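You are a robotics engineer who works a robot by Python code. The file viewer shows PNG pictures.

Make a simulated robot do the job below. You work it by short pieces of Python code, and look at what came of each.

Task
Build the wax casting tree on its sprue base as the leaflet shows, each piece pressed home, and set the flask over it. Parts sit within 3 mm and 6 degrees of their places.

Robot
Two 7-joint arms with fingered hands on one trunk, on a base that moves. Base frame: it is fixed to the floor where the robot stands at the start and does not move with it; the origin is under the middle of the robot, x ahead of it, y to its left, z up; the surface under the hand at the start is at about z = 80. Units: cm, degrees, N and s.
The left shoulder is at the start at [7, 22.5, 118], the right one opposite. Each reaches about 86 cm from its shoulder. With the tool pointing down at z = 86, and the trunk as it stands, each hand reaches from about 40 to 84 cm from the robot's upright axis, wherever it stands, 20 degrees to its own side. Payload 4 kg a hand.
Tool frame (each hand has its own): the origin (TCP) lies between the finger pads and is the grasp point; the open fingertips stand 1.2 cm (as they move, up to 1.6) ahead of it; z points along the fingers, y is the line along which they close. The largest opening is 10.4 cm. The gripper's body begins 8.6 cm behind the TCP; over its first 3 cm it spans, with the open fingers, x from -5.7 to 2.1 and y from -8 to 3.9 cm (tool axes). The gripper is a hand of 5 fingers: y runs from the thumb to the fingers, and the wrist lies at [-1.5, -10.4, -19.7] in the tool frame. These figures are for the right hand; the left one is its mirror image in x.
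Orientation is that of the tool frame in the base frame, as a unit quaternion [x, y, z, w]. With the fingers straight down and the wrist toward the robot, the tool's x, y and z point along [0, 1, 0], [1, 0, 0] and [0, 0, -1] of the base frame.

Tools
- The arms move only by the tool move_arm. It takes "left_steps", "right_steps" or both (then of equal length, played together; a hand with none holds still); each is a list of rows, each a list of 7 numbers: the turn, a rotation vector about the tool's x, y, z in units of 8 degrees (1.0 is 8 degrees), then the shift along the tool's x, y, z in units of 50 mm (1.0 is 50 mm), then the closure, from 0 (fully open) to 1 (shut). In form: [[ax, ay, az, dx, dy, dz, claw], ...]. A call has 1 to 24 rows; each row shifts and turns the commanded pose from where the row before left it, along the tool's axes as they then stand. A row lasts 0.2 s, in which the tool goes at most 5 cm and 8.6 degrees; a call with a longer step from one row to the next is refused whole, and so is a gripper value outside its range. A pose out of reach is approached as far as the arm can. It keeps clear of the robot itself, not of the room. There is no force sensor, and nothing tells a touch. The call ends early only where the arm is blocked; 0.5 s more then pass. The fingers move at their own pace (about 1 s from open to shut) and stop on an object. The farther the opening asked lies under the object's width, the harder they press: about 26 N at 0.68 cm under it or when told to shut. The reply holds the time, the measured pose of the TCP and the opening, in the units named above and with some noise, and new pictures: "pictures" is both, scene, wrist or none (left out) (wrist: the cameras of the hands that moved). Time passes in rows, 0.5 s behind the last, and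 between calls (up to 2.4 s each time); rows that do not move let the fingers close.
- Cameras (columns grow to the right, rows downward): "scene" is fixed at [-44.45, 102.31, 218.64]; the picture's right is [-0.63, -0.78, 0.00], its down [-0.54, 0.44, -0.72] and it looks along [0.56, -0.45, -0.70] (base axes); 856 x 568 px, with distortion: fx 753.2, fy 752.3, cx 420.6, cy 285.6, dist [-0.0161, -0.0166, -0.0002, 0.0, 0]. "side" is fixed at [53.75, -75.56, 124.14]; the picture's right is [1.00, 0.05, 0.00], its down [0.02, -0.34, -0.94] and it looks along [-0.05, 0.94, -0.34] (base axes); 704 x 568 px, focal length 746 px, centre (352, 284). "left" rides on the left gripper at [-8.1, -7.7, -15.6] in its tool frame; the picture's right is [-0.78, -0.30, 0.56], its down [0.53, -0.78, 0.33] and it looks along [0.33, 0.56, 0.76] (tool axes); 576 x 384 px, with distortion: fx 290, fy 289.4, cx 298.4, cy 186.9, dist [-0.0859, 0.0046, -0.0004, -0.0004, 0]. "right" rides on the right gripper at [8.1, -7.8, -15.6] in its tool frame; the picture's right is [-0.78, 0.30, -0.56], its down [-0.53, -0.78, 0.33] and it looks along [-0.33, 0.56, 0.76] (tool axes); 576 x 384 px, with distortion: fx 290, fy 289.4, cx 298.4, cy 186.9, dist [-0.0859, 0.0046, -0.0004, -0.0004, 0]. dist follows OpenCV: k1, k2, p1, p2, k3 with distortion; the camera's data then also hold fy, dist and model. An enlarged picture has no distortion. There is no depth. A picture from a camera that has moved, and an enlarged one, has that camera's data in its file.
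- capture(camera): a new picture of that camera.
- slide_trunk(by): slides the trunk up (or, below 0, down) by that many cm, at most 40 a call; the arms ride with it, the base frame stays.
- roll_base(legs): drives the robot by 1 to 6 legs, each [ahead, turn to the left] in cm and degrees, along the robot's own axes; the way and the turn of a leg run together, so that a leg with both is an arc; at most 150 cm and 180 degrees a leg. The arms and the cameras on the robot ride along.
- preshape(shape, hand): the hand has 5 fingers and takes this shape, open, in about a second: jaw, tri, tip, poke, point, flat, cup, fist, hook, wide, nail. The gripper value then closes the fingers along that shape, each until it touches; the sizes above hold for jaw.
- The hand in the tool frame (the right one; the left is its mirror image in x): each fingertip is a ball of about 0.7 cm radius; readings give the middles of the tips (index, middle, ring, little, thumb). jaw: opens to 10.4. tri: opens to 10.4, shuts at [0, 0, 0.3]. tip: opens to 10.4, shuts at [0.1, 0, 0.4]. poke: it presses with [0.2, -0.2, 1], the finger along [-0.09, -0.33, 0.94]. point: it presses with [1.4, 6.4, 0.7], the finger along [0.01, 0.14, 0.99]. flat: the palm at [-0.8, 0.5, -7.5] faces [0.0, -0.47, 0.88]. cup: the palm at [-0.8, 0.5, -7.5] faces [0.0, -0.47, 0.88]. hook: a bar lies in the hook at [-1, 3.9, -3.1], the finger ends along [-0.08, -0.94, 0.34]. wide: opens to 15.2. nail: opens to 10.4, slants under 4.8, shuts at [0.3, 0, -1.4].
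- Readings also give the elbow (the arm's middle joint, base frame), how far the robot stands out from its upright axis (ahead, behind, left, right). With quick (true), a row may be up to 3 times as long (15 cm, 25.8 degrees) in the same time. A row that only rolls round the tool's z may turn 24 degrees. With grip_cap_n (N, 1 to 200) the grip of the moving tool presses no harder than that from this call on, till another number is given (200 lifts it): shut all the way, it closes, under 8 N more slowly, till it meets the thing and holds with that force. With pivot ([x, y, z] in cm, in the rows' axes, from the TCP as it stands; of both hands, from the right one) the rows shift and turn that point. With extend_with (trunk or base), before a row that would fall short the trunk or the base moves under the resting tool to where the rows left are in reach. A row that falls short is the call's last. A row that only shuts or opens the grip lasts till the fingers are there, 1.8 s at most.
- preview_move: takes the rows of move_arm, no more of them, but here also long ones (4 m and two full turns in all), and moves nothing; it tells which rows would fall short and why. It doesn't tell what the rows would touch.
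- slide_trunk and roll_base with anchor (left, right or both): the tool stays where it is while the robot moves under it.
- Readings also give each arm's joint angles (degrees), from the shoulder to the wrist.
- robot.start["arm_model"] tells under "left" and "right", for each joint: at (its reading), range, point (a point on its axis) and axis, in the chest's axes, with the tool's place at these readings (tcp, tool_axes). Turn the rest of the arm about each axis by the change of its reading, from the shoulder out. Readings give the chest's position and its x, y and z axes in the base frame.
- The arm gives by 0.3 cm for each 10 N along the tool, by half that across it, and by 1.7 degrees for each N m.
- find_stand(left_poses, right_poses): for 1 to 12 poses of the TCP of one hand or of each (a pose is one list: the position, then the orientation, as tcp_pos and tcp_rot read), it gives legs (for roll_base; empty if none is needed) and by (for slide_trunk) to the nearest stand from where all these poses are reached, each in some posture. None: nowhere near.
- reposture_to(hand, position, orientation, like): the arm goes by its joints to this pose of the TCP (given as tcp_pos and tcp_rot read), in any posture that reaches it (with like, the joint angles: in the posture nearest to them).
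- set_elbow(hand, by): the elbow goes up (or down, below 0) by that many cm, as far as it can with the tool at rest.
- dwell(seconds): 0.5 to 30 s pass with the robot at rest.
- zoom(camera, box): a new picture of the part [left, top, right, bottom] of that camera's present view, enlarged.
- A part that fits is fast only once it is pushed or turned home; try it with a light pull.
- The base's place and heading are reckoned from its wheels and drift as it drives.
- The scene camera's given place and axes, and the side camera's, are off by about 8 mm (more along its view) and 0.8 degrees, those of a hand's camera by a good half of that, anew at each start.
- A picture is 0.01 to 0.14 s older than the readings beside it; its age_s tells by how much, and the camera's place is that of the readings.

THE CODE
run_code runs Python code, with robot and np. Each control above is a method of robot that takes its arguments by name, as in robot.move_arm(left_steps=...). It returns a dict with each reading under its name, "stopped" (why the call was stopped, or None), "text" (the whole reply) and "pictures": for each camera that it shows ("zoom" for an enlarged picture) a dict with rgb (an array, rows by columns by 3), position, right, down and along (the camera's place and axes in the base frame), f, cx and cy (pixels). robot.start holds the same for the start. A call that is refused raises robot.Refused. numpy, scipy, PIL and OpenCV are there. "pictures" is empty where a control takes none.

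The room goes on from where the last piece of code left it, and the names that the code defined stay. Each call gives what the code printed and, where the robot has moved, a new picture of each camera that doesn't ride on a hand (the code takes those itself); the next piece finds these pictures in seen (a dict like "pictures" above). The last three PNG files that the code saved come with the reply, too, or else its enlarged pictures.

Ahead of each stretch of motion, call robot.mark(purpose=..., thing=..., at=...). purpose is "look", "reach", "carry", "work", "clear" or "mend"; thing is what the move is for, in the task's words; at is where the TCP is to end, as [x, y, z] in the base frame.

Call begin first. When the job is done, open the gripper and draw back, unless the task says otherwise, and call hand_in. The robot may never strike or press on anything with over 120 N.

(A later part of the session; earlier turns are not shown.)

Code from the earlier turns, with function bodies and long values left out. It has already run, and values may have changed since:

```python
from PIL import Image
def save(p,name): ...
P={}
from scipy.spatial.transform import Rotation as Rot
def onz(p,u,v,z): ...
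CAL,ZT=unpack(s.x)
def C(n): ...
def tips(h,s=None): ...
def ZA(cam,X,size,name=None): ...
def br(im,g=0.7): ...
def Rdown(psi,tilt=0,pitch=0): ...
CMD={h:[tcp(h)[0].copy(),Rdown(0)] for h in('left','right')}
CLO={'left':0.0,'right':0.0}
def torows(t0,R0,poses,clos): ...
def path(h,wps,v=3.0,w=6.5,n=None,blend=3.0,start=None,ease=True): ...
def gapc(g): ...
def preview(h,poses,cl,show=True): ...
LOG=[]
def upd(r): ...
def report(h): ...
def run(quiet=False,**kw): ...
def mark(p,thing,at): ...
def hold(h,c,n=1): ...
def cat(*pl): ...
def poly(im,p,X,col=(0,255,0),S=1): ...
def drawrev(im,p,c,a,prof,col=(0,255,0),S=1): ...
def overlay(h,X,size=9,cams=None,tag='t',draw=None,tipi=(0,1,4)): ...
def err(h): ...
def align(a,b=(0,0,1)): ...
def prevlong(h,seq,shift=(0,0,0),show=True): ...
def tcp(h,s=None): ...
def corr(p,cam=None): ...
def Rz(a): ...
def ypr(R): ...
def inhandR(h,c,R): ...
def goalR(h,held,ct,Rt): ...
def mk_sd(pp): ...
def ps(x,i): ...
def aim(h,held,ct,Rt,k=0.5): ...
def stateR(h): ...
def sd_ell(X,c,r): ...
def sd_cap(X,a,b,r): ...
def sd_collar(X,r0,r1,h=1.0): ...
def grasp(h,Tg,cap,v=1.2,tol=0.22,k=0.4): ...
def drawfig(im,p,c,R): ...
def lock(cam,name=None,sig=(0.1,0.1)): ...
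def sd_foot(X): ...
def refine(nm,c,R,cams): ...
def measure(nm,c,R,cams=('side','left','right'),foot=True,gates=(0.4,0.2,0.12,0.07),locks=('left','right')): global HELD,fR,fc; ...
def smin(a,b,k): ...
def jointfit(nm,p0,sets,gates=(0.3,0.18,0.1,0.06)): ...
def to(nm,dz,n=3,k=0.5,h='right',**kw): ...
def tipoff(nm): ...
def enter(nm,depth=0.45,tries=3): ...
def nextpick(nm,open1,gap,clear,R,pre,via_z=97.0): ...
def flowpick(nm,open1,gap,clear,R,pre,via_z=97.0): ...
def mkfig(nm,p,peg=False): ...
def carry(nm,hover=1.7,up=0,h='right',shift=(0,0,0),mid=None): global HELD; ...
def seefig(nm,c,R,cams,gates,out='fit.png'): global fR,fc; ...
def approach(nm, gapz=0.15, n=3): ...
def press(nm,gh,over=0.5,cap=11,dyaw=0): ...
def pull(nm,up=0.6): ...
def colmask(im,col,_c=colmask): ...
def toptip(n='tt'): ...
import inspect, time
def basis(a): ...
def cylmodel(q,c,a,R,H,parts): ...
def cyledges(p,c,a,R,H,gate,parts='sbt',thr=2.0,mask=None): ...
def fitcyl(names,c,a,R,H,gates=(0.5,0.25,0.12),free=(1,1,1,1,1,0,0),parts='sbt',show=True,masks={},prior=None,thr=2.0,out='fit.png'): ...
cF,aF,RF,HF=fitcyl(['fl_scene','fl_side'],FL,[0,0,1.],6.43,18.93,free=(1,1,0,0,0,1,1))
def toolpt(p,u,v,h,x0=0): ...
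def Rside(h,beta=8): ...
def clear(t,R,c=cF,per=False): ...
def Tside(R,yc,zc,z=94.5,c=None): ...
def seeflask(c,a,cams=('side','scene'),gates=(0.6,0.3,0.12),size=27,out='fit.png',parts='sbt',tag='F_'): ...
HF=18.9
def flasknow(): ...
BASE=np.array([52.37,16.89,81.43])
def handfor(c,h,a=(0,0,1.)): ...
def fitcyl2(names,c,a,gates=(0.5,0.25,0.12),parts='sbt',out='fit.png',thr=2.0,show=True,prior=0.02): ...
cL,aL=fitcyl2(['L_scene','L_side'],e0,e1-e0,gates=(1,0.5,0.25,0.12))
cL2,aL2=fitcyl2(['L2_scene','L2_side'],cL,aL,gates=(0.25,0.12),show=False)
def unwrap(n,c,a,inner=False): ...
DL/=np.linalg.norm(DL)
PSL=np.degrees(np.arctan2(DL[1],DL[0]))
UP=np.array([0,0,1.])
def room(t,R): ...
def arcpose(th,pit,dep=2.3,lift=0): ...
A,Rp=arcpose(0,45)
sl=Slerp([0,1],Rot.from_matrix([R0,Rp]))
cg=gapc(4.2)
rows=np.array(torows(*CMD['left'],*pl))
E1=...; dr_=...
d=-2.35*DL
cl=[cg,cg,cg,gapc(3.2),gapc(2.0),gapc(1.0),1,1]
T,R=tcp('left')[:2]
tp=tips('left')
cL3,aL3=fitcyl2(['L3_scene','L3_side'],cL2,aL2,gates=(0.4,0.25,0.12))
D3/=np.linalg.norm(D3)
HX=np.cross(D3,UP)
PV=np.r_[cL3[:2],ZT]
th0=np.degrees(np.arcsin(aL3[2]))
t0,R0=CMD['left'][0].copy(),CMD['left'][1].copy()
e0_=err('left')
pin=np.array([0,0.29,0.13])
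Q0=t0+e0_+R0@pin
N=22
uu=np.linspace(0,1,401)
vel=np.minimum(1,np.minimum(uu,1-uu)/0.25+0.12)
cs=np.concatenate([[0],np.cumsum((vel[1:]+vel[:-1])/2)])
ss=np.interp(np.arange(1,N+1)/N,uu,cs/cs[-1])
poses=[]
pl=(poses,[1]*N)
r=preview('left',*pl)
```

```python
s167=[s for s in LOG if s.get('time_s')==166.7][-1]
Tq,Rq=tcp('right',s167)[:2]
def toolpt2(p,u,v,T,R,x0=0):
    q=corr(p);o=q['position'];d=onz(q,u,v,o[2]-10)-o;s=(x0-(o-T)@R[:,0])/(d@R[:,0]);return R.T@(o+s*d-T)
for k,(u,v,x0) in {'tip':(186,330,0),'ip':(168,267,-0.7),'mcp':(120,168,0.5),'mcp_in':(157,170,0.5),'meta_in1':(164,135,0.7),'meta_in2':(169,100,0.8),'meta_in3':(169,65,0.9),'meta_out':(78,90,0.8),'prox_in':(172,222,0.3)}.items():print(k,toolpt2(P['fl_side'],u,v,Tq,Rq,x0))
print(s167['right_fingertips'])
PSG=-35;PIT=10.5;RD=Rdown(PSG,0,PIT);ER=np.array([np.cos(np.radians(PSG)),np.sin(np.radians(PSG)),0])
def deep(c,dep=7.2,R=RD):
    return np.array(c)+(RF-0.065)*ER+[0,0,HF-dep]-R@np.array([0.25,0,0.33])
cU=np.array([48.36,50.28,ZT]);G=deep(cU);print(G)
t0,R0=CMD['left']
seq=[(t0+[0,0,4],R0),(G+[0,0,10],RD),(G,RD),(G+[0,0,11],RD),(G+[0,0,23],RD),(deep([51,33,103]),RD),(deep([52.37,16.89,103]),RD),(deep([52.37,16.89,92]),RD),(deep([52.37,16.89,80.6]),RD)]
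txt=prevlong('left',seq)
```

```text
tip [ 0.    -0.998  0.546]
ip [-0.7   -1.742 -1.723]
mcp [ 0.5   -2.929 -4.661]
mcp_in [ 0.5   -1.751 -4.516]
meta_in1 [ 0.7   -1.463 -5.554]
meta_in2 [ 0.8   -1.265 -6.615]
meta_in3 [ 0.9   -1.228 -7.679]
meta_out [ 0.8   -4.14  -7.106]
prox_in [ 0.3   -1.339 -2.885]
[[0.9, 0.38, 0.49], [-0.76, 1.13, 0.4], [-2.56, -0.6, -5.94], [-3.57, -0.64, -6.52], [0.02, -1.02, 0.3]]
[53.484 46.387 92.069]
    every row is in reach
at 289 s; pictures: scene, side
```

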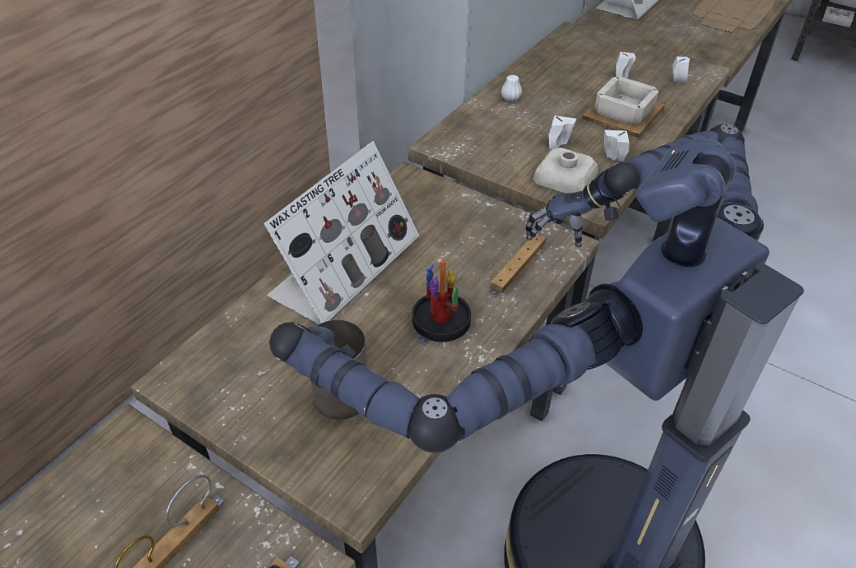

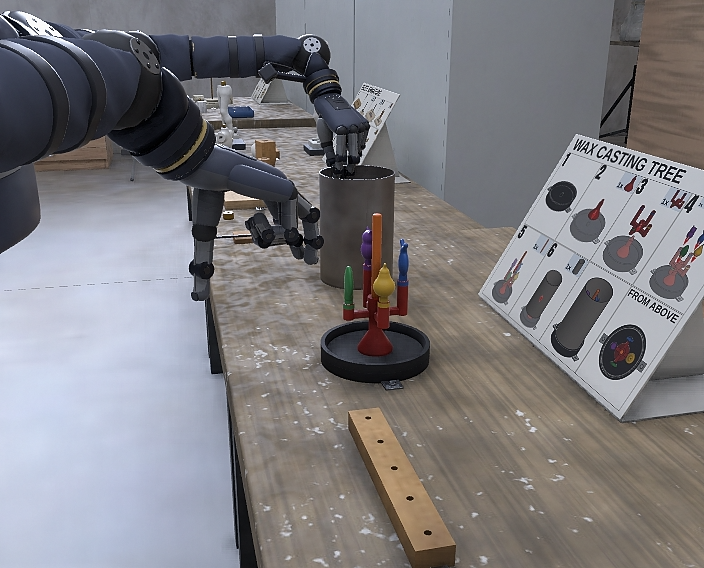

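```python
PIT=10;RD=Rdown(PSG,0,PIT)
def deep(c,dep=7.2,R=RD):
    return np.array(c)+(RF-0.065)*ER+[0,0,HF-dep]-R@np.array([0.25,0.15,0.3])
G=deep(cU);t0,R0=CMD['left'][0].copy(),CMD['left'][1].copy();co=gapc(3.0)
pl=cat(hold('left',co,1),path('left',[(t0+[0,0,4.8],R0,co),(G+[0,0,10.3],RD,co)],v=3,w=6,blend=1.5,start=(t0,R0,co)))
for t,_ in pl[0]:print(t)
mark('mend','flask',G)
run(left=pl)
r=robot.preshape(shape='jaw',hand='left');upd(r);CLO['left']=0
report('left')
cU2,aU2=seeflask(cU,[0,0,1.],gates=(0.6,0.3,0.12))
p=ZA('left',cU+[0,0,14],24,'g_left')
c1=fitcyl(['g_left'],cU2,[0,0,1.],RF,HF,free=(1,1,1,0,0,0,0),out='a.png',parts='st')
```

```text
[44.542 55.854 97.495]
[44.542 55.854 98.689]
[ 44.57   55.824 101.126]
[ 45.541  54.791 102.298]
[ 47.306  52.914 102.318]
[ 49.074  51.032 102.332]
[ 50.842  49.151 102.346]
[ 52.539  47.346 102.36 ]
[ 53.357  46.476 102.366]
left t=292.6 tcp [ 53.46   46.526 102.3  ] err [ 0.103  0.05  -0.066] rot err [-0.211 -0.152 -0.031] gap 2.99 stopped None
   joints [64.9, 68.1, -44.4, 80.4, 89.6, -85.9, -27.5] elbow [19.14, 52.74, 113.34] chest [-0.07, -0.14, 117.9]
   tips [[-0.73, 2.24, 0.44], [0.88, 2.31, 0.43], [2.55, -0.69, -5.5], [3.58, -0.79, -6.22], [-0.02, -2.28, 0.34]]
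left t=293.6 tcp [ 53.61   46.535 102.23 ] err [ 0.253  0.059 -0.136] rot err [-0.224 -0.148 -0.185] gap 9.78 stopped None
   joints [64.9, 68.1, -44.4, 80.3, 89.6, -85.9, -27.6] elbow [19.14, 52.74, 113.34] chest [-0.05, -0.14, 117.89]
   tips [[-0.54, 5.75, 0.33], [1.09, 5.78, 0.49], [2.8, 5.34, 0.14], [4.34, 4.44, -1.24], [-0.08, -5.94, 0.26]]
   F_side 186 of 211 rms 0.018
   F_scene 117 of 163 rms 0.019
bottom [48.266 50.289 80.041] lean deg [ 0.043 -0.309] R 6.436 H 18.900 top [48.28  50.187 98.94 ]
   g_left 59 of 108 rms 0.029
bottom [48.507 50.506 79.548] lean deg [0. 0.] R 6.436 H 18.900 top [48.507 50.506 98.448]
at 296 s; pictures: scene, side, fit.png, a.png
```

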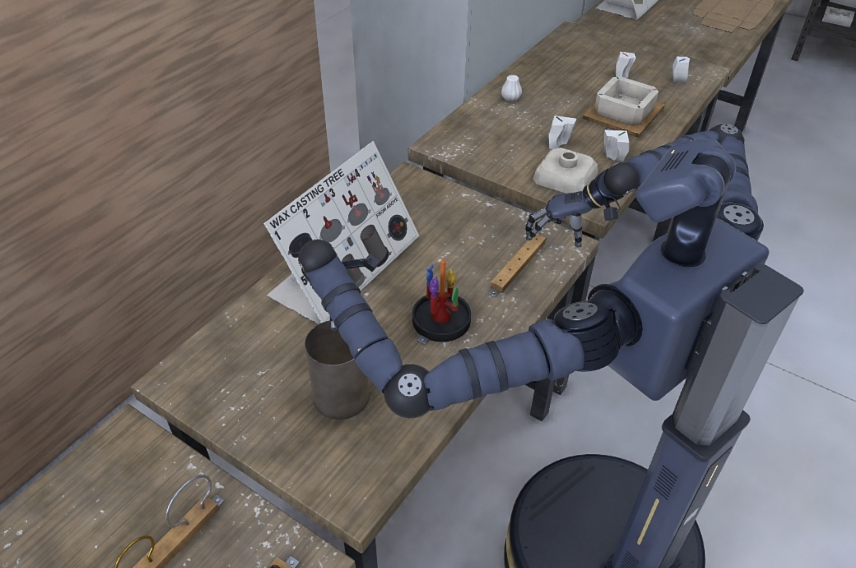

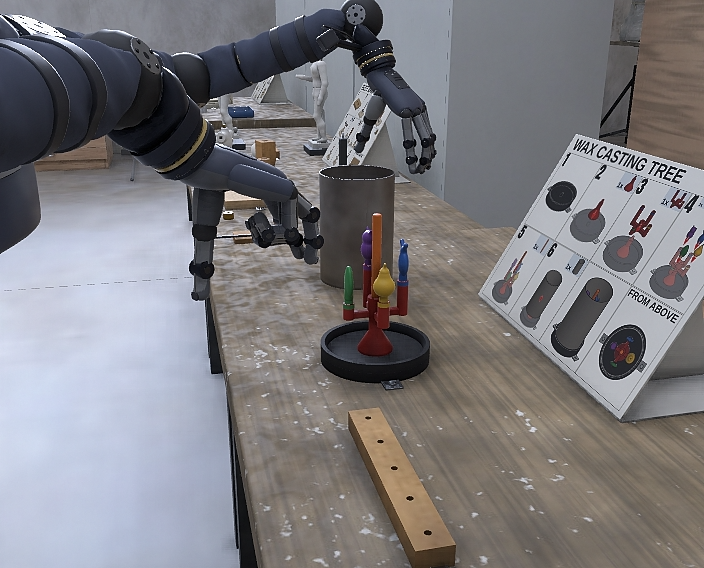

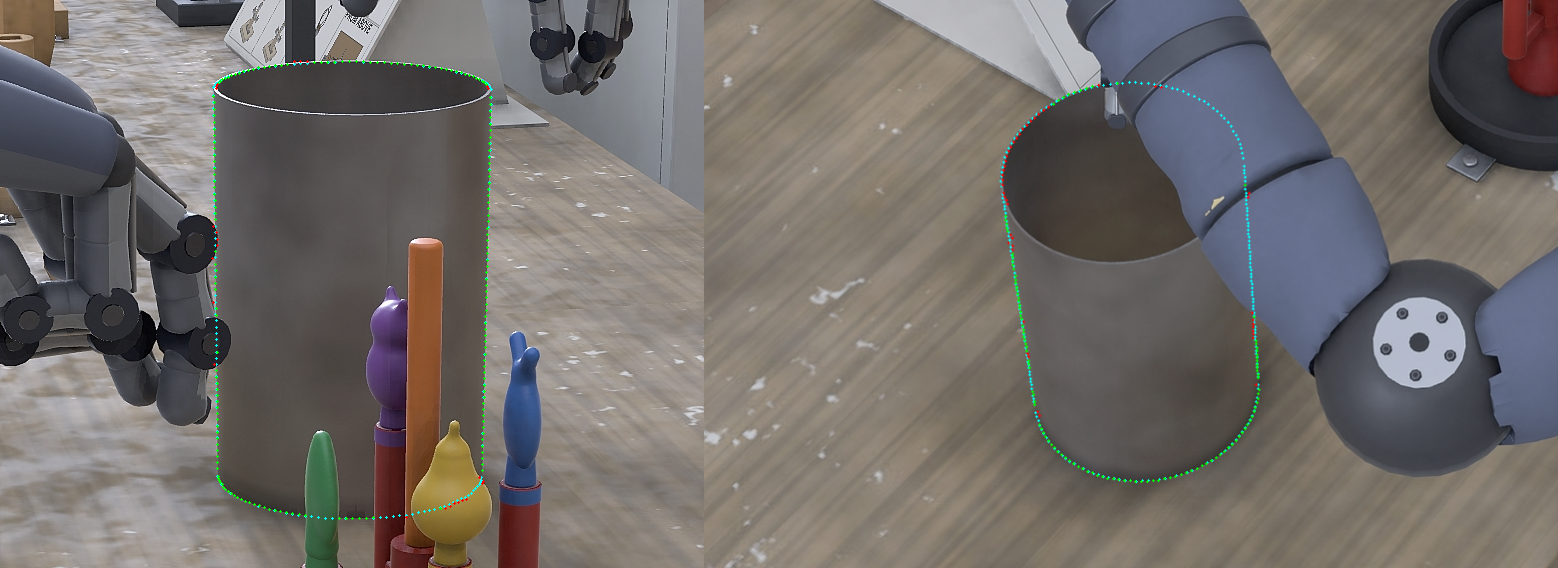

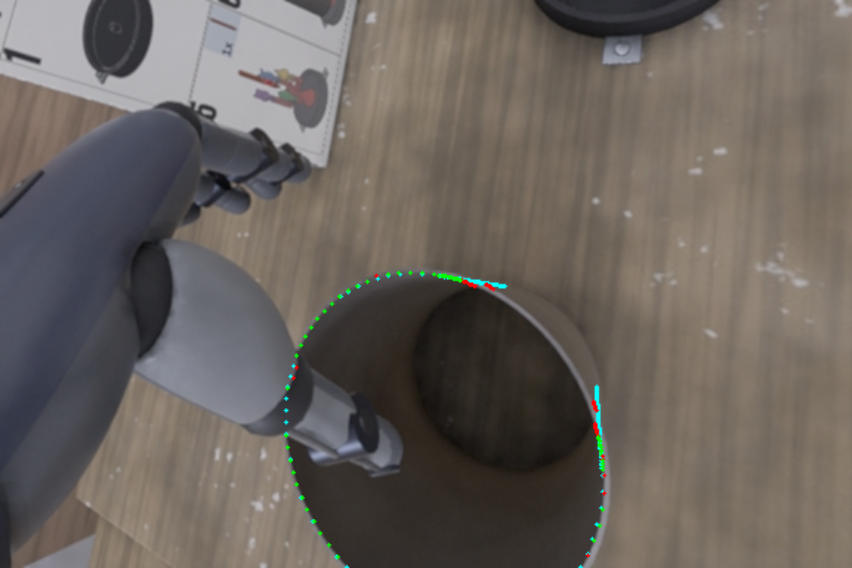

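```python
cU=np.array([48.27,50.25,ZT])
c1=fitcyl(['g_left'],cU,[0,0,1.],RF,HF,free=(1,1,0,0,0,0,0),show=False,parts='st')
G=deep(cU+[0.03,0.05,0]);t0=CMD['left'][0].copy();co=gapc(3.0)
pl=path('left',[(G+[0,0,3],RD,co),(G,RD,co)],v=2.2,blend=1)
mark('mend','flask',G)
run(left=pl)
T,R=tcp('left')[:2]
def dr_(im,p):drawrev(im,p,cU,[0,0,1.],[(HF,RF)],(0,255,255))
overlay('left',T+[0,0,4],16,cams=('side',),draw=dr_,tipi=(0,1,2,3,4))
save(robot.capture(camera='left')['pictures']['left'],'left_now.png')
tp=tips('left');print('tip radii',np.linalg.norm(tp[:,:2]-cU[:2],axis=1),'z',tp[:,2])
```

```text
g_left 36 of 104 rms 0.033
bottom [48.463 50.569 80.045] lean deg [0. 0.] R 6.436 H 18.900 top [48.463 50.569 98.945]
left t=298.0 tcp [53.41  46.626 91.9  ] err [ 0.113  0.13  -0.166] rot err [-0.224 -0.148 -0.185] gap 3.01 stopped None
   joints [53.1, 69.5, -48.3, 80.7, 90.8, -70.8, -31.3] elbow [17.36, 53.12, 111.1] chest [-0.09, -0.11, 117.99]
   tips [[-0.6, 2.23, 0.39], [1.15, 2.2, 0.39], [2.72, 2.32, -0.02], [4.25, 2.53, -1.2], [0.0, -2.16, 0.32]]
tip radii [8.442 8.47  9.    9.941 4.106] z [91.139 91.141 91.522 92.647 91.95 ]
at 299 s; pictures: scene, side, o_side.png, left_now.png
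```

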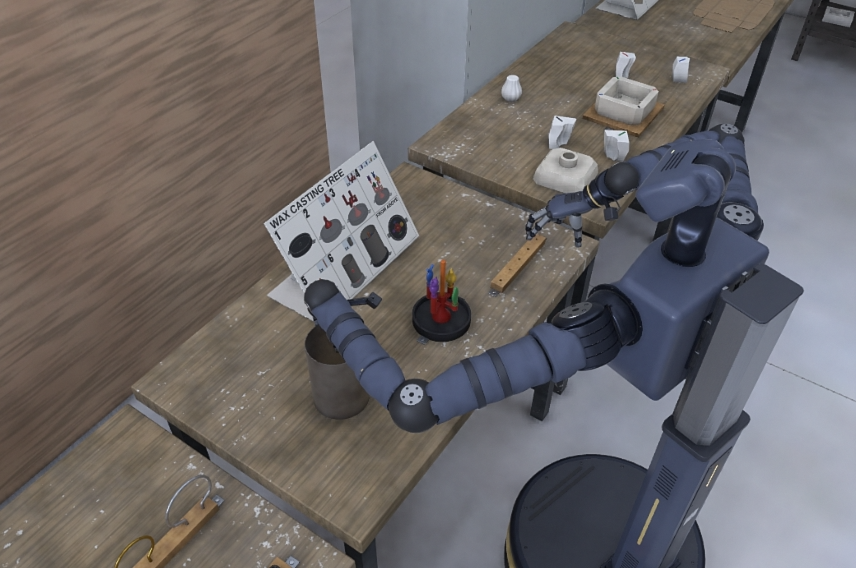

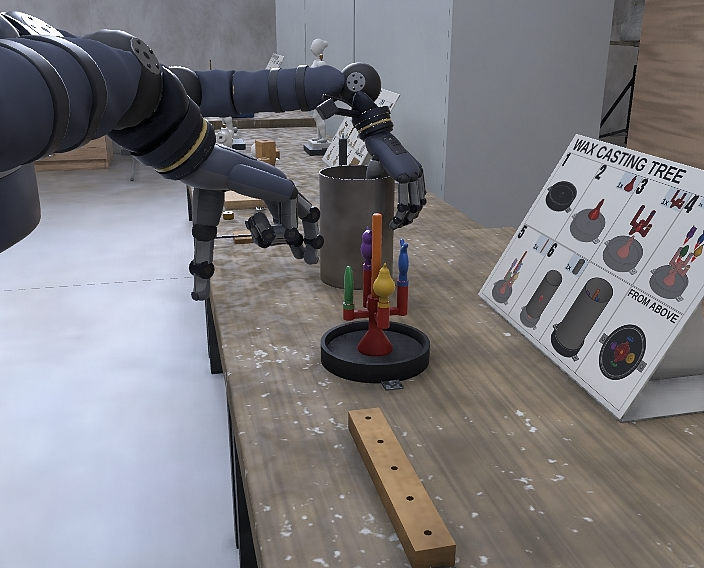

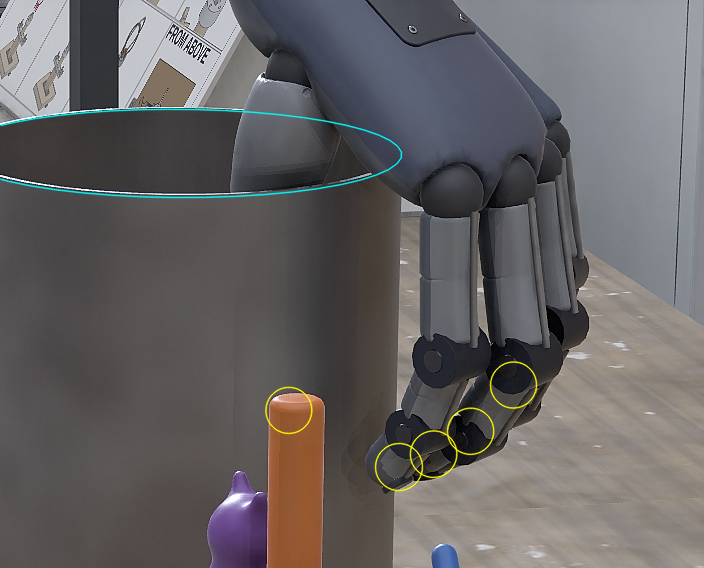

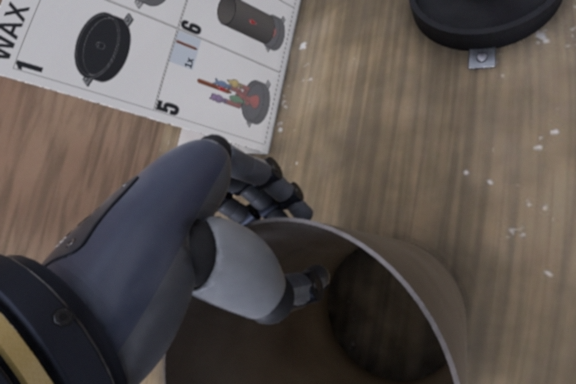

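```python
t0=CMD['left'][0].copy()
run(left=([(t0,RD)]*6,[gapc(2.0),gapc(1.0),gapc(0.4),1,1,1]),grip_cap_n=200)
cG,aG=seeflask(cU,[0,0,1.],gates=(0.6,0.3,0.12))
T,R=tcp('left')[:2];FH=(R.T@(cG-T),R.T@aG);print(FH)
p=ZA('left',T+[0,0,5],9,'g_left');Image.fromarray(br(p['rgb'],0.6)).save('a.png')
tp=tips('left');print('tip radii',np.linalg.norm((tp-cG)-np.outer((tp-cG)@aG,aG),axis=1))
```

```text
left t=303.6 tcp [53.31  46.706 92.01 ] err [ 0.013  0.21  -0.056] rot err [-0.378 -0.099 -0.172] gap 0.64 stopped None
   joints [53.1, 69.6, -48.3, 80.8, 90.9, -70.7, -31.3] elbow [17.23, 53.12, 111.72] chest [-0.11, -0.07, 117.99]
   tips [[-0.46, 0.84, 0.33], [1.07, 0.95, 0.28], [2.68, 0.56, -0.04], [4.34, 0.8, -1.19], [-0.11, -0.41, 0.17]]
   F_side 166 of 190 rms 0.019
   F_scene 98 of 130 rms 0.022
bottom [48.294 50.261 80.037] lean deg [ 0.037 -0.265] R 6.436 H 18.900 top [48.307 50.173 98.937]
(array([ 0.069, -4.042, 12.838]), array([-0.008, -0.165, -0.986]))
tip radii [6.897 7.084 7.196 8.334 5.677]
at 306 s; pictures: scene, side, fit.png, a.png
```

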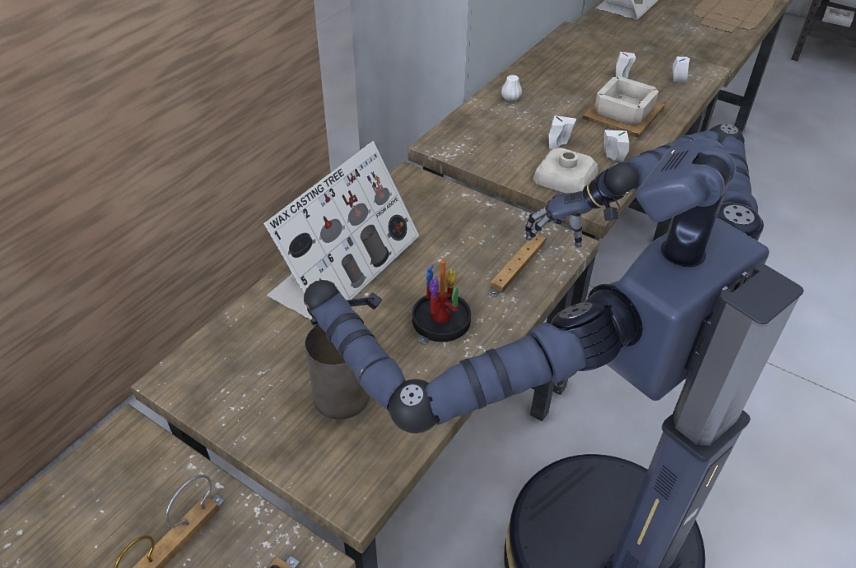

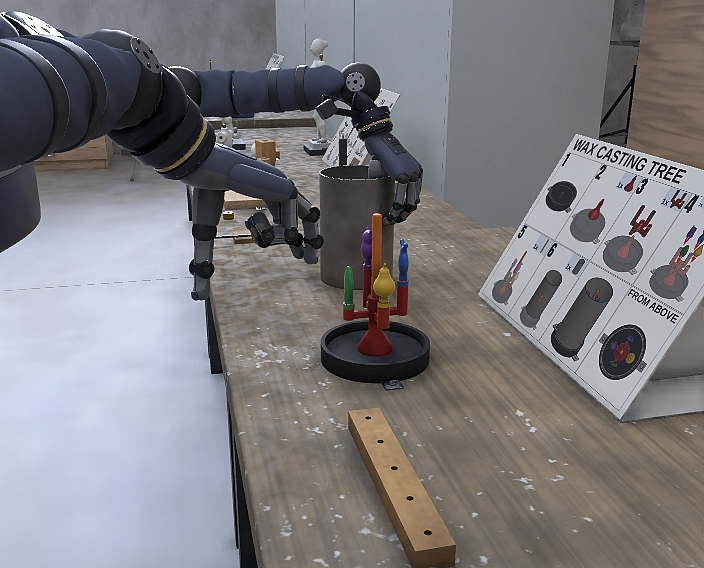

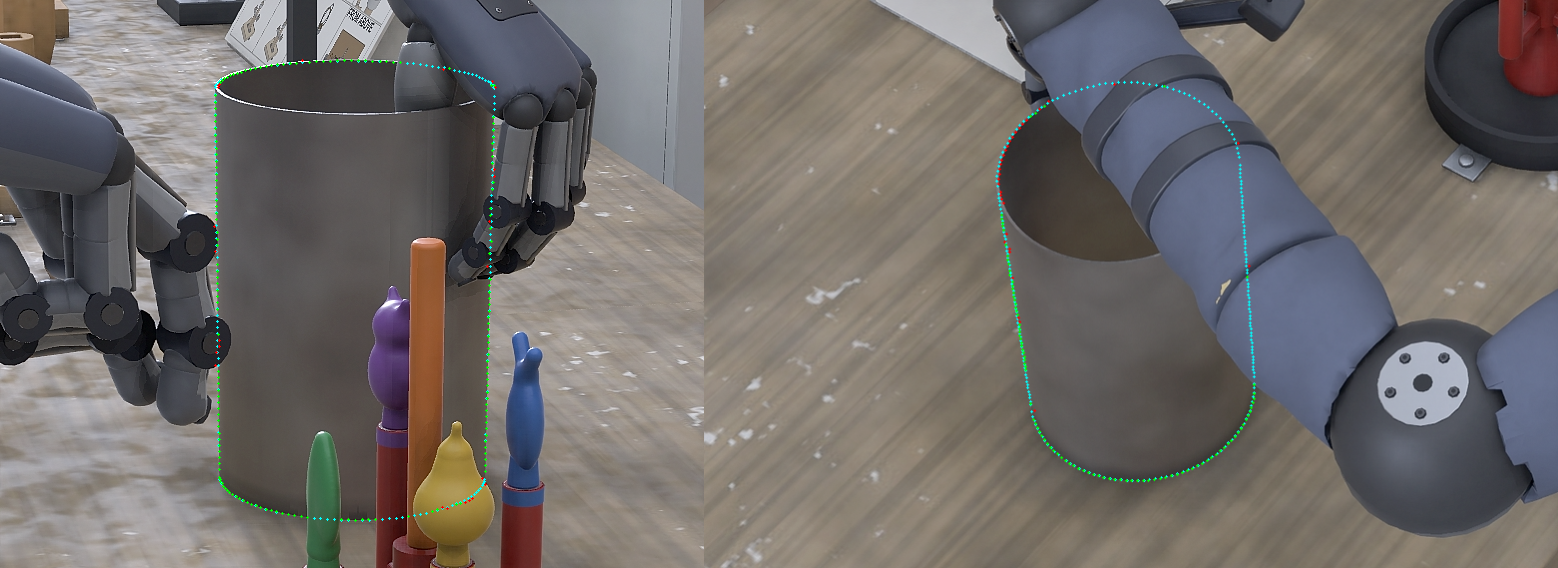

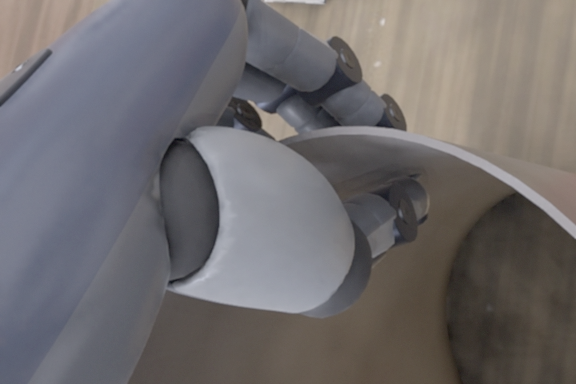

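```python
t0=CMD['left'][0].copy()
mark('carry','flask',deep(BASE))
run(left=([(t0+[0,0,s],RD) for s in(0.25,0.7,1.4,2.1,2.7,3.0)],[1]*6))
T,R=tcp('left')[:2]
cN,aN=flasknow();print('expected',cN,np.degrees(aN[:2]))
for i in range(4):
    cN,aN=seeflask(cN,aN,gates=(1.5,0.7,0.3,0.12) if i==0 else (0.4,0.12))
    print('   in hand',R.T@(cN-T),np.degrees(R.T@aN)[:2])
    time.sleep(1.0)
p=ZA('left',T+[0,0,5],9,'g_left');Image.fromarray(br(p['rgb'],0.6)).save('a.png')
```

```text
left t=308.8 tcp [53.32  46.536 94.98 ] err [ 0.023  0.04  -0.086] rot err [-0.154 -0.262  0.061] gap 0.37 stopped None
   joints [56.0, 70.1, -46.9, 82.1, 90.7, -74.8, -29.5] elbow [17.39, 53.22, 111.9] chest [-0.2, -0.0, 117.98]
   tips [[-0.87, 0.93, 0.31], [1.08, 0.72, 0.21], [2.68, 0.51, 0.09], [4.28, 0.71, -1.24], [-0.44, -0.45, 0.13]]
expected [48.323 50.117 83.007] [-0.124 -0.489]
   F_side 183 of 202 rms 0.016
   F_scene 100 of 128 rms 0.025
bottom [48.696 48.525 82.237] lean deg [-4.114  3.821] R 6.436 H 18.900 top [ 47.339  49.785 101.046]
   in hand [-1.023 -2.713 13.391] [  0.801 -15.085]
   F_side 51 of 92 rms 0.030
   F_scene 38 of 69 rms 0.033
bottom [48.961 48.872 81.998] lean deg [-4.478  2.928] R 6.436 H 18.900 top [ 47.484  49.838 100.816]
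   in hand [-0.586 -2.654 13.623] [ -0.14 -14.88]
   F_side 143 of 170 rms 0.023
   F_scene 86 of 132 rms 0.017
bottom [49.533 49.006 81.678] lean deg [-6.042  3.749] R 6.436 H 18.900 top [ 47.54   50.242 100.432]
   in hand [-0.15  -2.214 13.873] [ -0.363 -16.575]
   F_side 172 of 198 rms 0.014
   F_scene 114 of 133 rms 0.024
bottom [49.384 48.492 81.497] lean deg [-6.27   4.856] R 6.436 H 18.900 top [ 47.316  50.094 100.215]
   in hand [-0.656 -2.014 14.022] [  0.414 -17.366]
at 318 s; pictures: scene, side, fit.png, a.png
```

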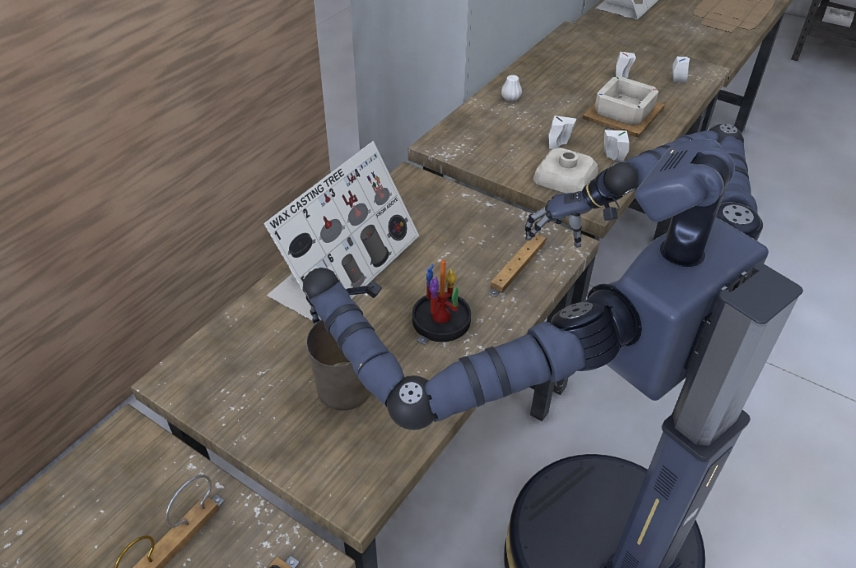

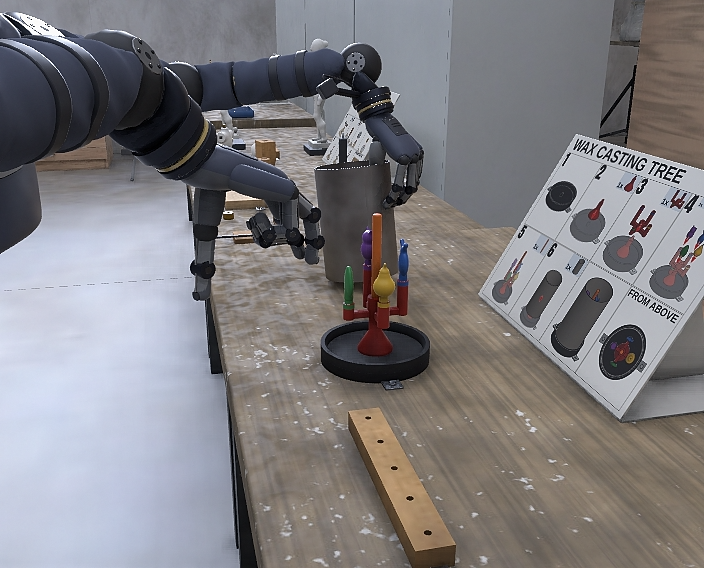

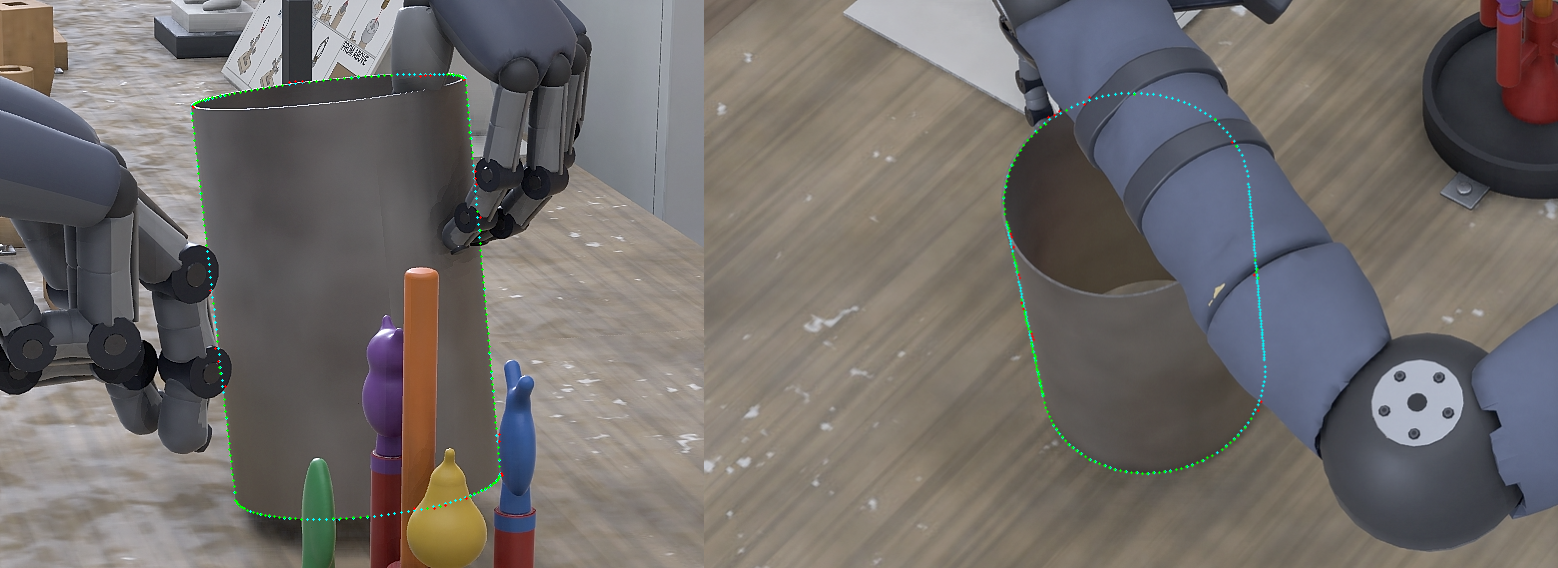

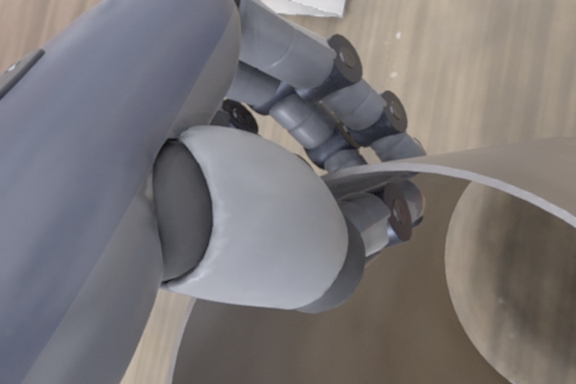

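```python
def series(c,a,n,cams=('side','scene'),gap=0.0,size=28):
    ts=[]
    for i in range(n):
        for cam in cams:ZA(cam,np.array(c)+9.5*np.array(a),size+(4 if cam!='side' else 0),'S%d_%s'%(i,cam))
        ts.append(time.time());time.sleep(gap)
    T,R=tcp('left')[:2];out=[]
    import io,contextlib
    for i in range(n):
        with contextlib.redirect_stdout(io.StringIO()) as f:
            c,a,_,_=fitcyl(['S%d_%s'%(i,k) for k in cams],c,a,RF,HF,gates=(1.4,0.8,0.4,0.2,0.12),free=(1,1,1,1,1,0,0),show=(i==n-1))
        inl=' '.join(l.split()[1]+'/'+l.split()[3] for l in f.getvalue().split('\n') if ' of ' in l)
        dep=HF-(T+R@[0,0,0.3]-c)@a
        print('%.1f s'%(ts[i]-ts[0]),'bottom',c,'lean',np.degrees(a[:2]),'depth %.2f'%dep,'in hand',R.T@(c-T),np.degrees(R.T@a)[:2],inl);out.append((c,a))
    return out
T,R=tcp('left')[:2];FH=(R.T@(cN-T),R.T@aN)
t0,R0=CMD['left'][0].copy(),CMD['left'][1].copy()
R1=Rdown(PSG,0,18)
pl=path('left',[(t0+[0,0,0.8],R1,1)],n=4)
run(left=pl,grip_cap_n=9)
c,a=flasknow();print('expected',c,np.degrees(a[:2]))
SS=series(c,a,7,gap=0.4)
```

```text
left t=321.2 tcp [53.26  46.496 95.81 ] err [-0.037  0.    -0.056] rot err [-0.143  0.132  0.01 ] gap 0.53 stopped None
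   joints [62.2, 65.1, -49.6, 78.6, 84.4, -85.1, -26.9] elbow [20.22, 52.0, 112.05] chest [-0.17, 0.03, 117.98]
   tips [[-0.55, 1.02, 0.4], [1.15, 1.01, 0.4], [2.73, 0.29, 0.03], [4.28, 0.71, -1.24], [0.32, -0.66, 0.16]]
expected [47.735 49.51  83.102] [0.661 0.279]
0.0 s bottom [48.35  49.075 81.696] lean [-0.898  1.74 ] depth 5.23 in hand [-0.655 -0.863 15.126] [  0.717 -19.369] 34/77 83/133
3.9 s bottom [49.319 48.696 80.706] lean [-4.801  3.003] depth 4.59 in hand [-0.407  0.405 15.753] [ -0.485 -23.021] 161/195 115/148
7.4 s bottom [49.332 48.719 80.69 ] lean [-4.891  2.653] depth 4.56 in hand [-0.38   0.407 15.769] [ -0.824 -22.902] 154/196 115/143
11.0 s bottom [49.333 48.723 80.695] lean [-4.921  2.643] depth 4.57 in hand [-0.377  0.404 15.765] [ -0.849 -22.92 ] 157/194 113/150
14.7 s bottom [49.333 48.722 80.697] lean [-4.934  2.668] depth 4.58 in hand [-0.377  0.405 15.763] [ -0.835 -22.943] 159/196 112/147
18.5 s bottom [49.331 48.725 80.699] lean [-4.931  2.68 ] depth 4.58 in hand [-0.376  0.401 15.762] [ -0.824 -22.947] 162/196 115/147
22.3 s bottom [49.332 48.724 80.698] lean [-4.932  2.681] depth 4.58 in hand [-0.377  0.402 15.763] [ -0.824 -22.948] 164/196 114/145
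at 326 s; pictures: scene, side, fit.png
```

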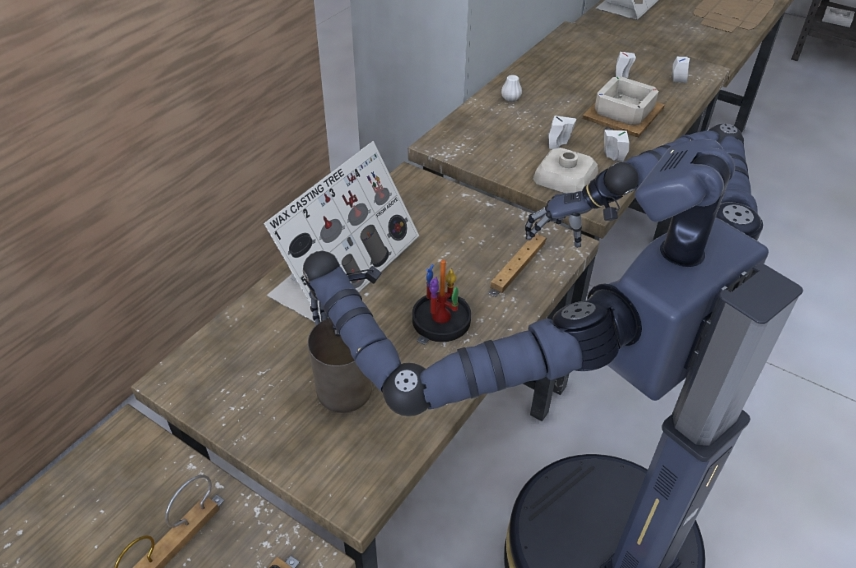

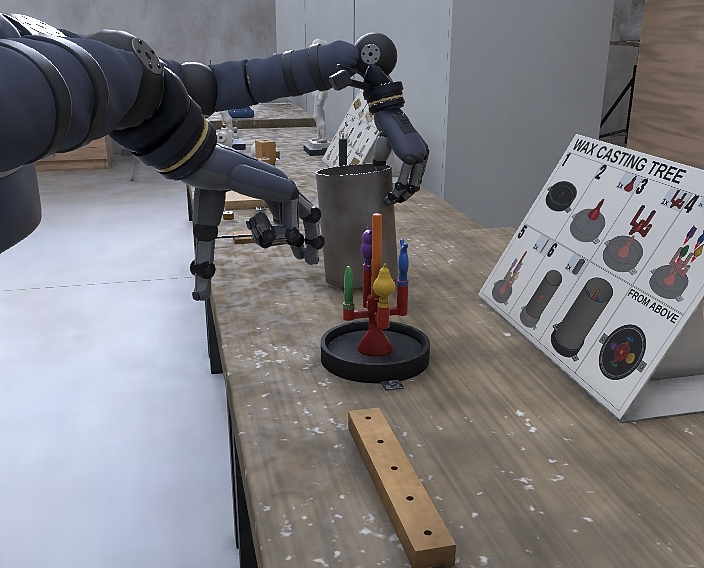

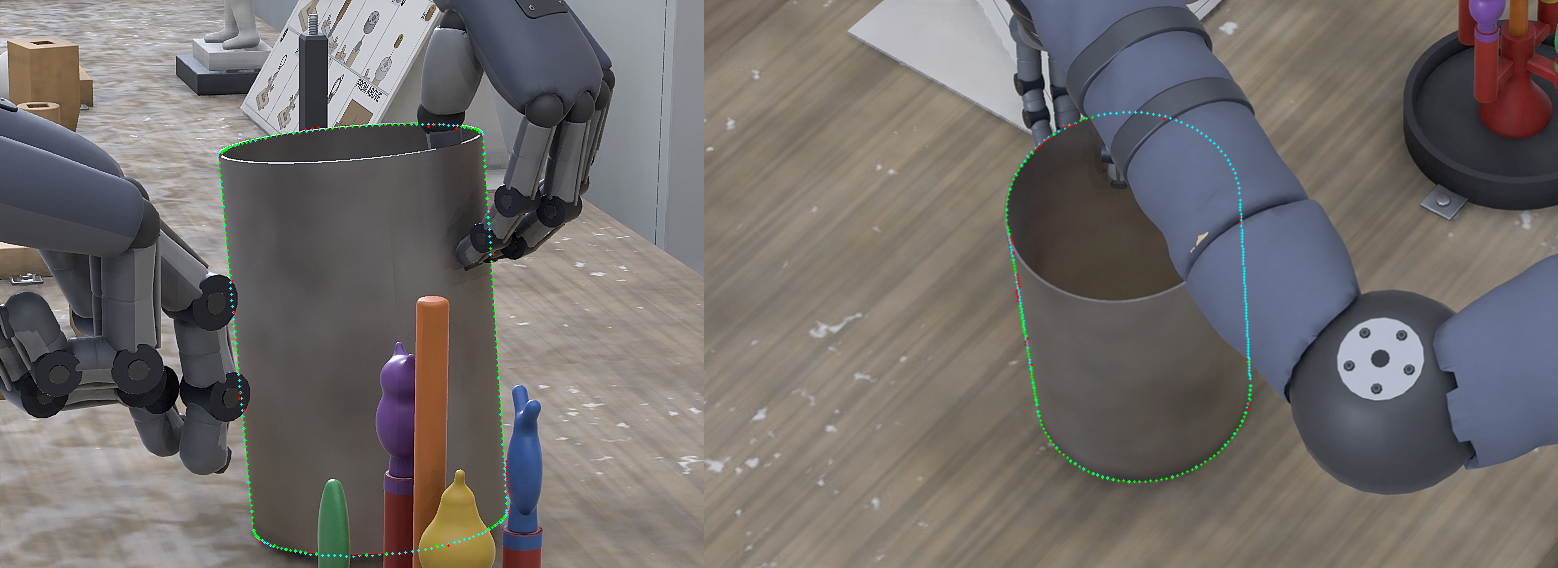

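```python
cN,aN=SS[-1]
T,R=tcp('left')[:2];FH=(R.T@(cN-T),R.T@aN)
t0,R0=CMD['left'][0].copy(),CMD['left'][1].copy()
R1=align(aN,UP)@R0
pl=path('left',[(t0+[0,0,0.4],R1,1)],n=4)
run(left=pl)
c,a=flasknow();print('expected',c,np.degrees(a[:2]))
SS=series(c,a,7,gap=0.4)
p=ZA('left',T+[0,0,2],7,'g_left');Image.fromarray(br(p['rgb'],0.6)).save('a.png')
p=ZA('side',T+[0,0,2],7,'g_side');Image.fromarray(br(p['rgb'],0.6)).save('b.png')
```

```text
left t=329.4 tcp [53.469 46.456 96.27 ] err [ 0.173 -0.04   0.004] rot err [ 0.1   -0.047  0.18 ] gap 0.44 stopped None
   joints [65.9, 61.5, -51.6, 75.2, 81.0, -91.2, -26.3] elbow [22.63, 50.91, 111.75] chest [-0.17, -0.0, 117.98]
   tips [[-0.6, 1.09, 0.32], [1.16, 1.11, 0.42], [2.73, 0.29, 0.03], [4.28, 0.71, -1.24], [-0.11, -0.69, 0.33]]
expected [48.297 49.428 81.669] [-0.178 -0.242]
0.0 s bottom [48.378 49.235 81.325] lean [-1.294  0.518] depth 4.37 in hand [-0.485  0.702 16.008] [ -0.836 -24.18 ] 176/205 125/150
5.7 s bottom [48.374 49.149 81.331] lean [-1.304  0.782] depth 4.39 in hand [-0.559  0.742 15.985] [ -0.625 -24.324] 178/205 113/158
9.5 s bottom [48.365 49.2   81.312] lean [-1.136  0.876] depth 4.36 in hand [-0.522  0.716 16.017] [ -0.452 -24.248] 175/203 115/155
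13.4 s bottom [48.37  49.162 81.319] lean [-1.117  0.895] depth 4.37 in hand [-0.55   0.737 16.   ] [ -0.426 -24.244] 172/204 105/151
17.7 s bottom [48.373 49.177 81.316] lean [-1.128  0.893] depth 4.37 in hand [-0.536  0.733 16.005] [ -0.434 -24.251] 174/203 109/155
21.3 s bottom [48.367 49.173 81.315] lean [-1.119  0.871] depth 4.36 in hand [-0.543  0.731 16.008] [ -0.446 -24.233] 173/202 111/155
25.2 s bottom [48.372 49.175 81.316] lean [-1.124  0.874] depth 4.36 in hand [-0.539  0.733 16.005] [ -0.447 -24.238] 172/204 109/157
at 337 s; pictures: scene, side, fit.png, a.png, b.png
```

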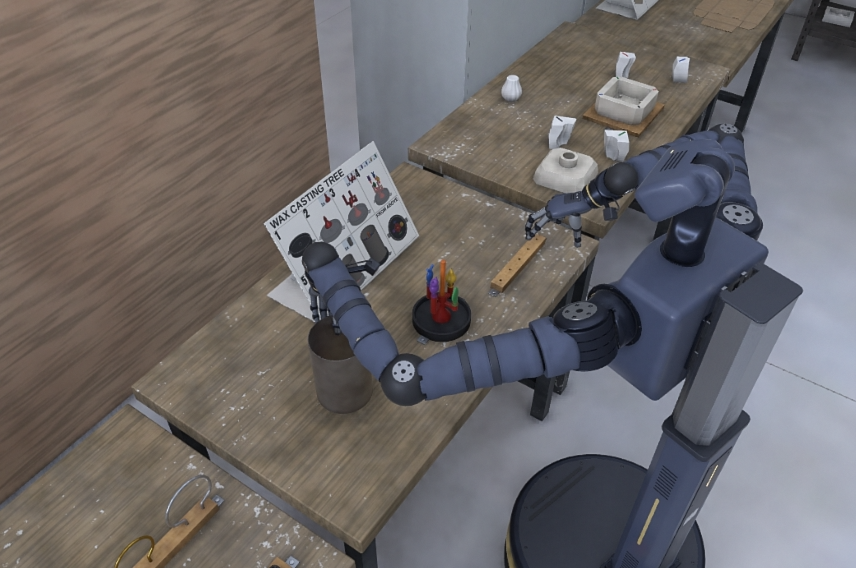

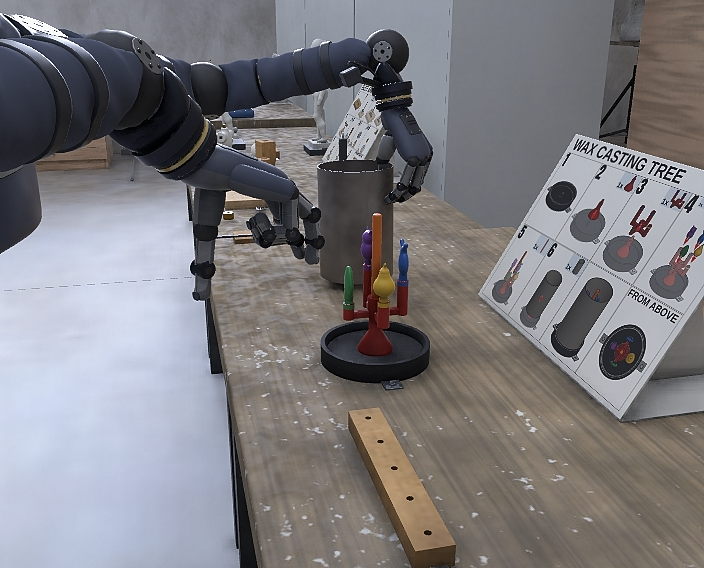

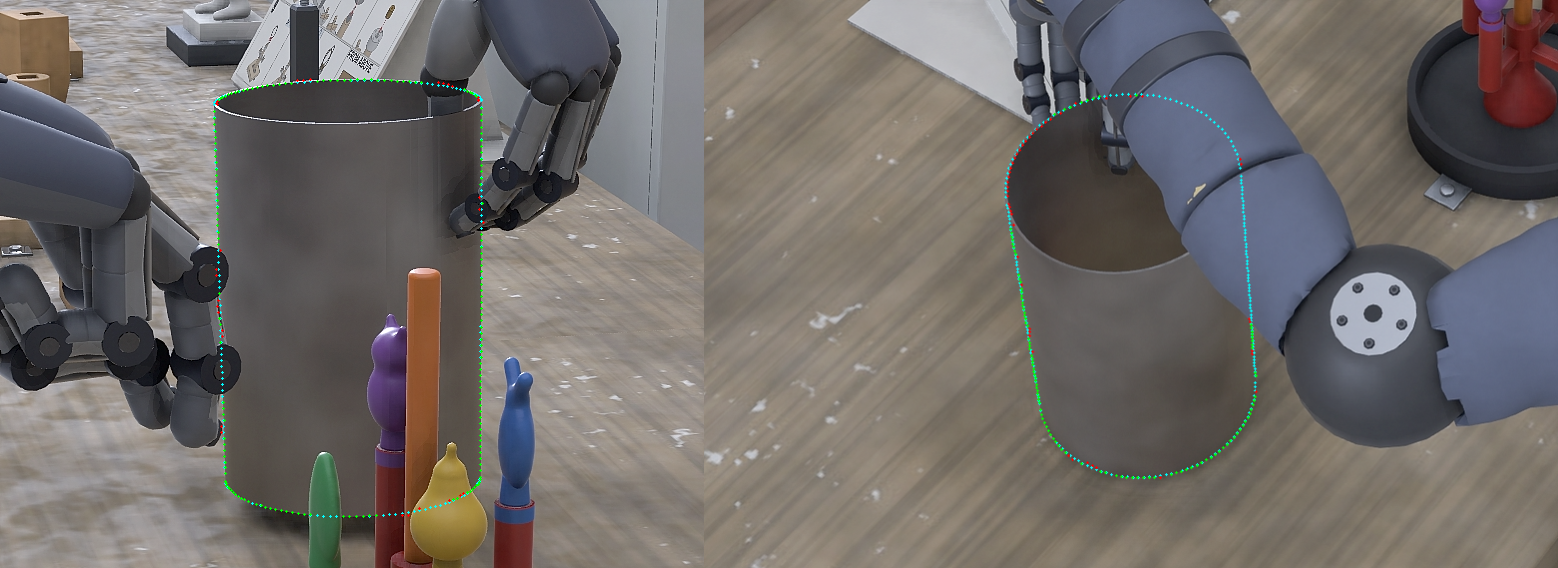

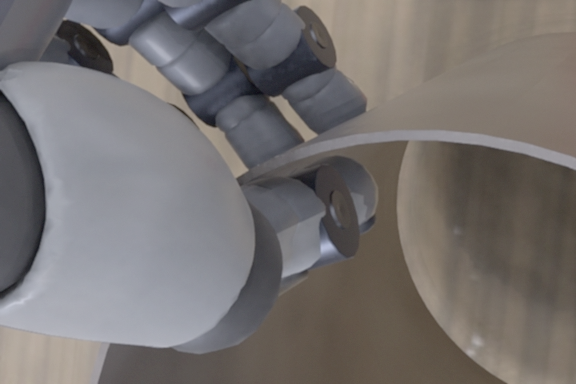

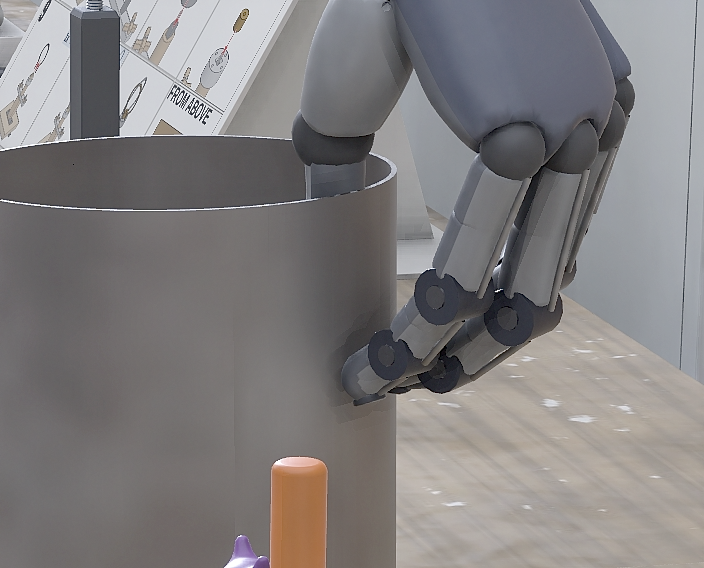

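```python
cN,aN=SS[-1]
T,R=tcp('left')[:2];FH=(R.T@(cN-T),R.T@aN)
RB=align(aN,UP)@R
def handfor(c,dpsi=0,a=(0,0,1.)):
    Rn=Rz(dpsi)@RB;Rt=align(Rn@FH[1],np.array(a,float))@Rn
    return np.array(c)-Rt@FH[0],Rt
th=T+R@[0,0,0.3]-cN;print('pinch heading',np.degrees(np.arctan2(th[1],th[0])))
for dpsi in (0,-10,10):
  for dz in (0,10):
    seq=[handfor([48.4,49.2,87],0),handfor([49,43,96],dpsi*0.3),handfor([50.2,34,102.5],dpsi*0.6),handfor([52.37,16.89,102.5],dpsi),handfor([52.37,16.89,92],dpsi),handfor([52.37,16.89,80.7],dpsi)]
    print(dpsi,dz,end='');prevlong('left',seq,shift=np.array([0,0,dz]))
```

```text
pinch heading -27.957239441053954
0 0    every row is in reach
0 10    every row is in reach
-10 0    every row is in reach
-10 10    every row is in reach
10 0    every row is in reach
10 10    every row is in reach
at 340 s; pictures: scene, side
```

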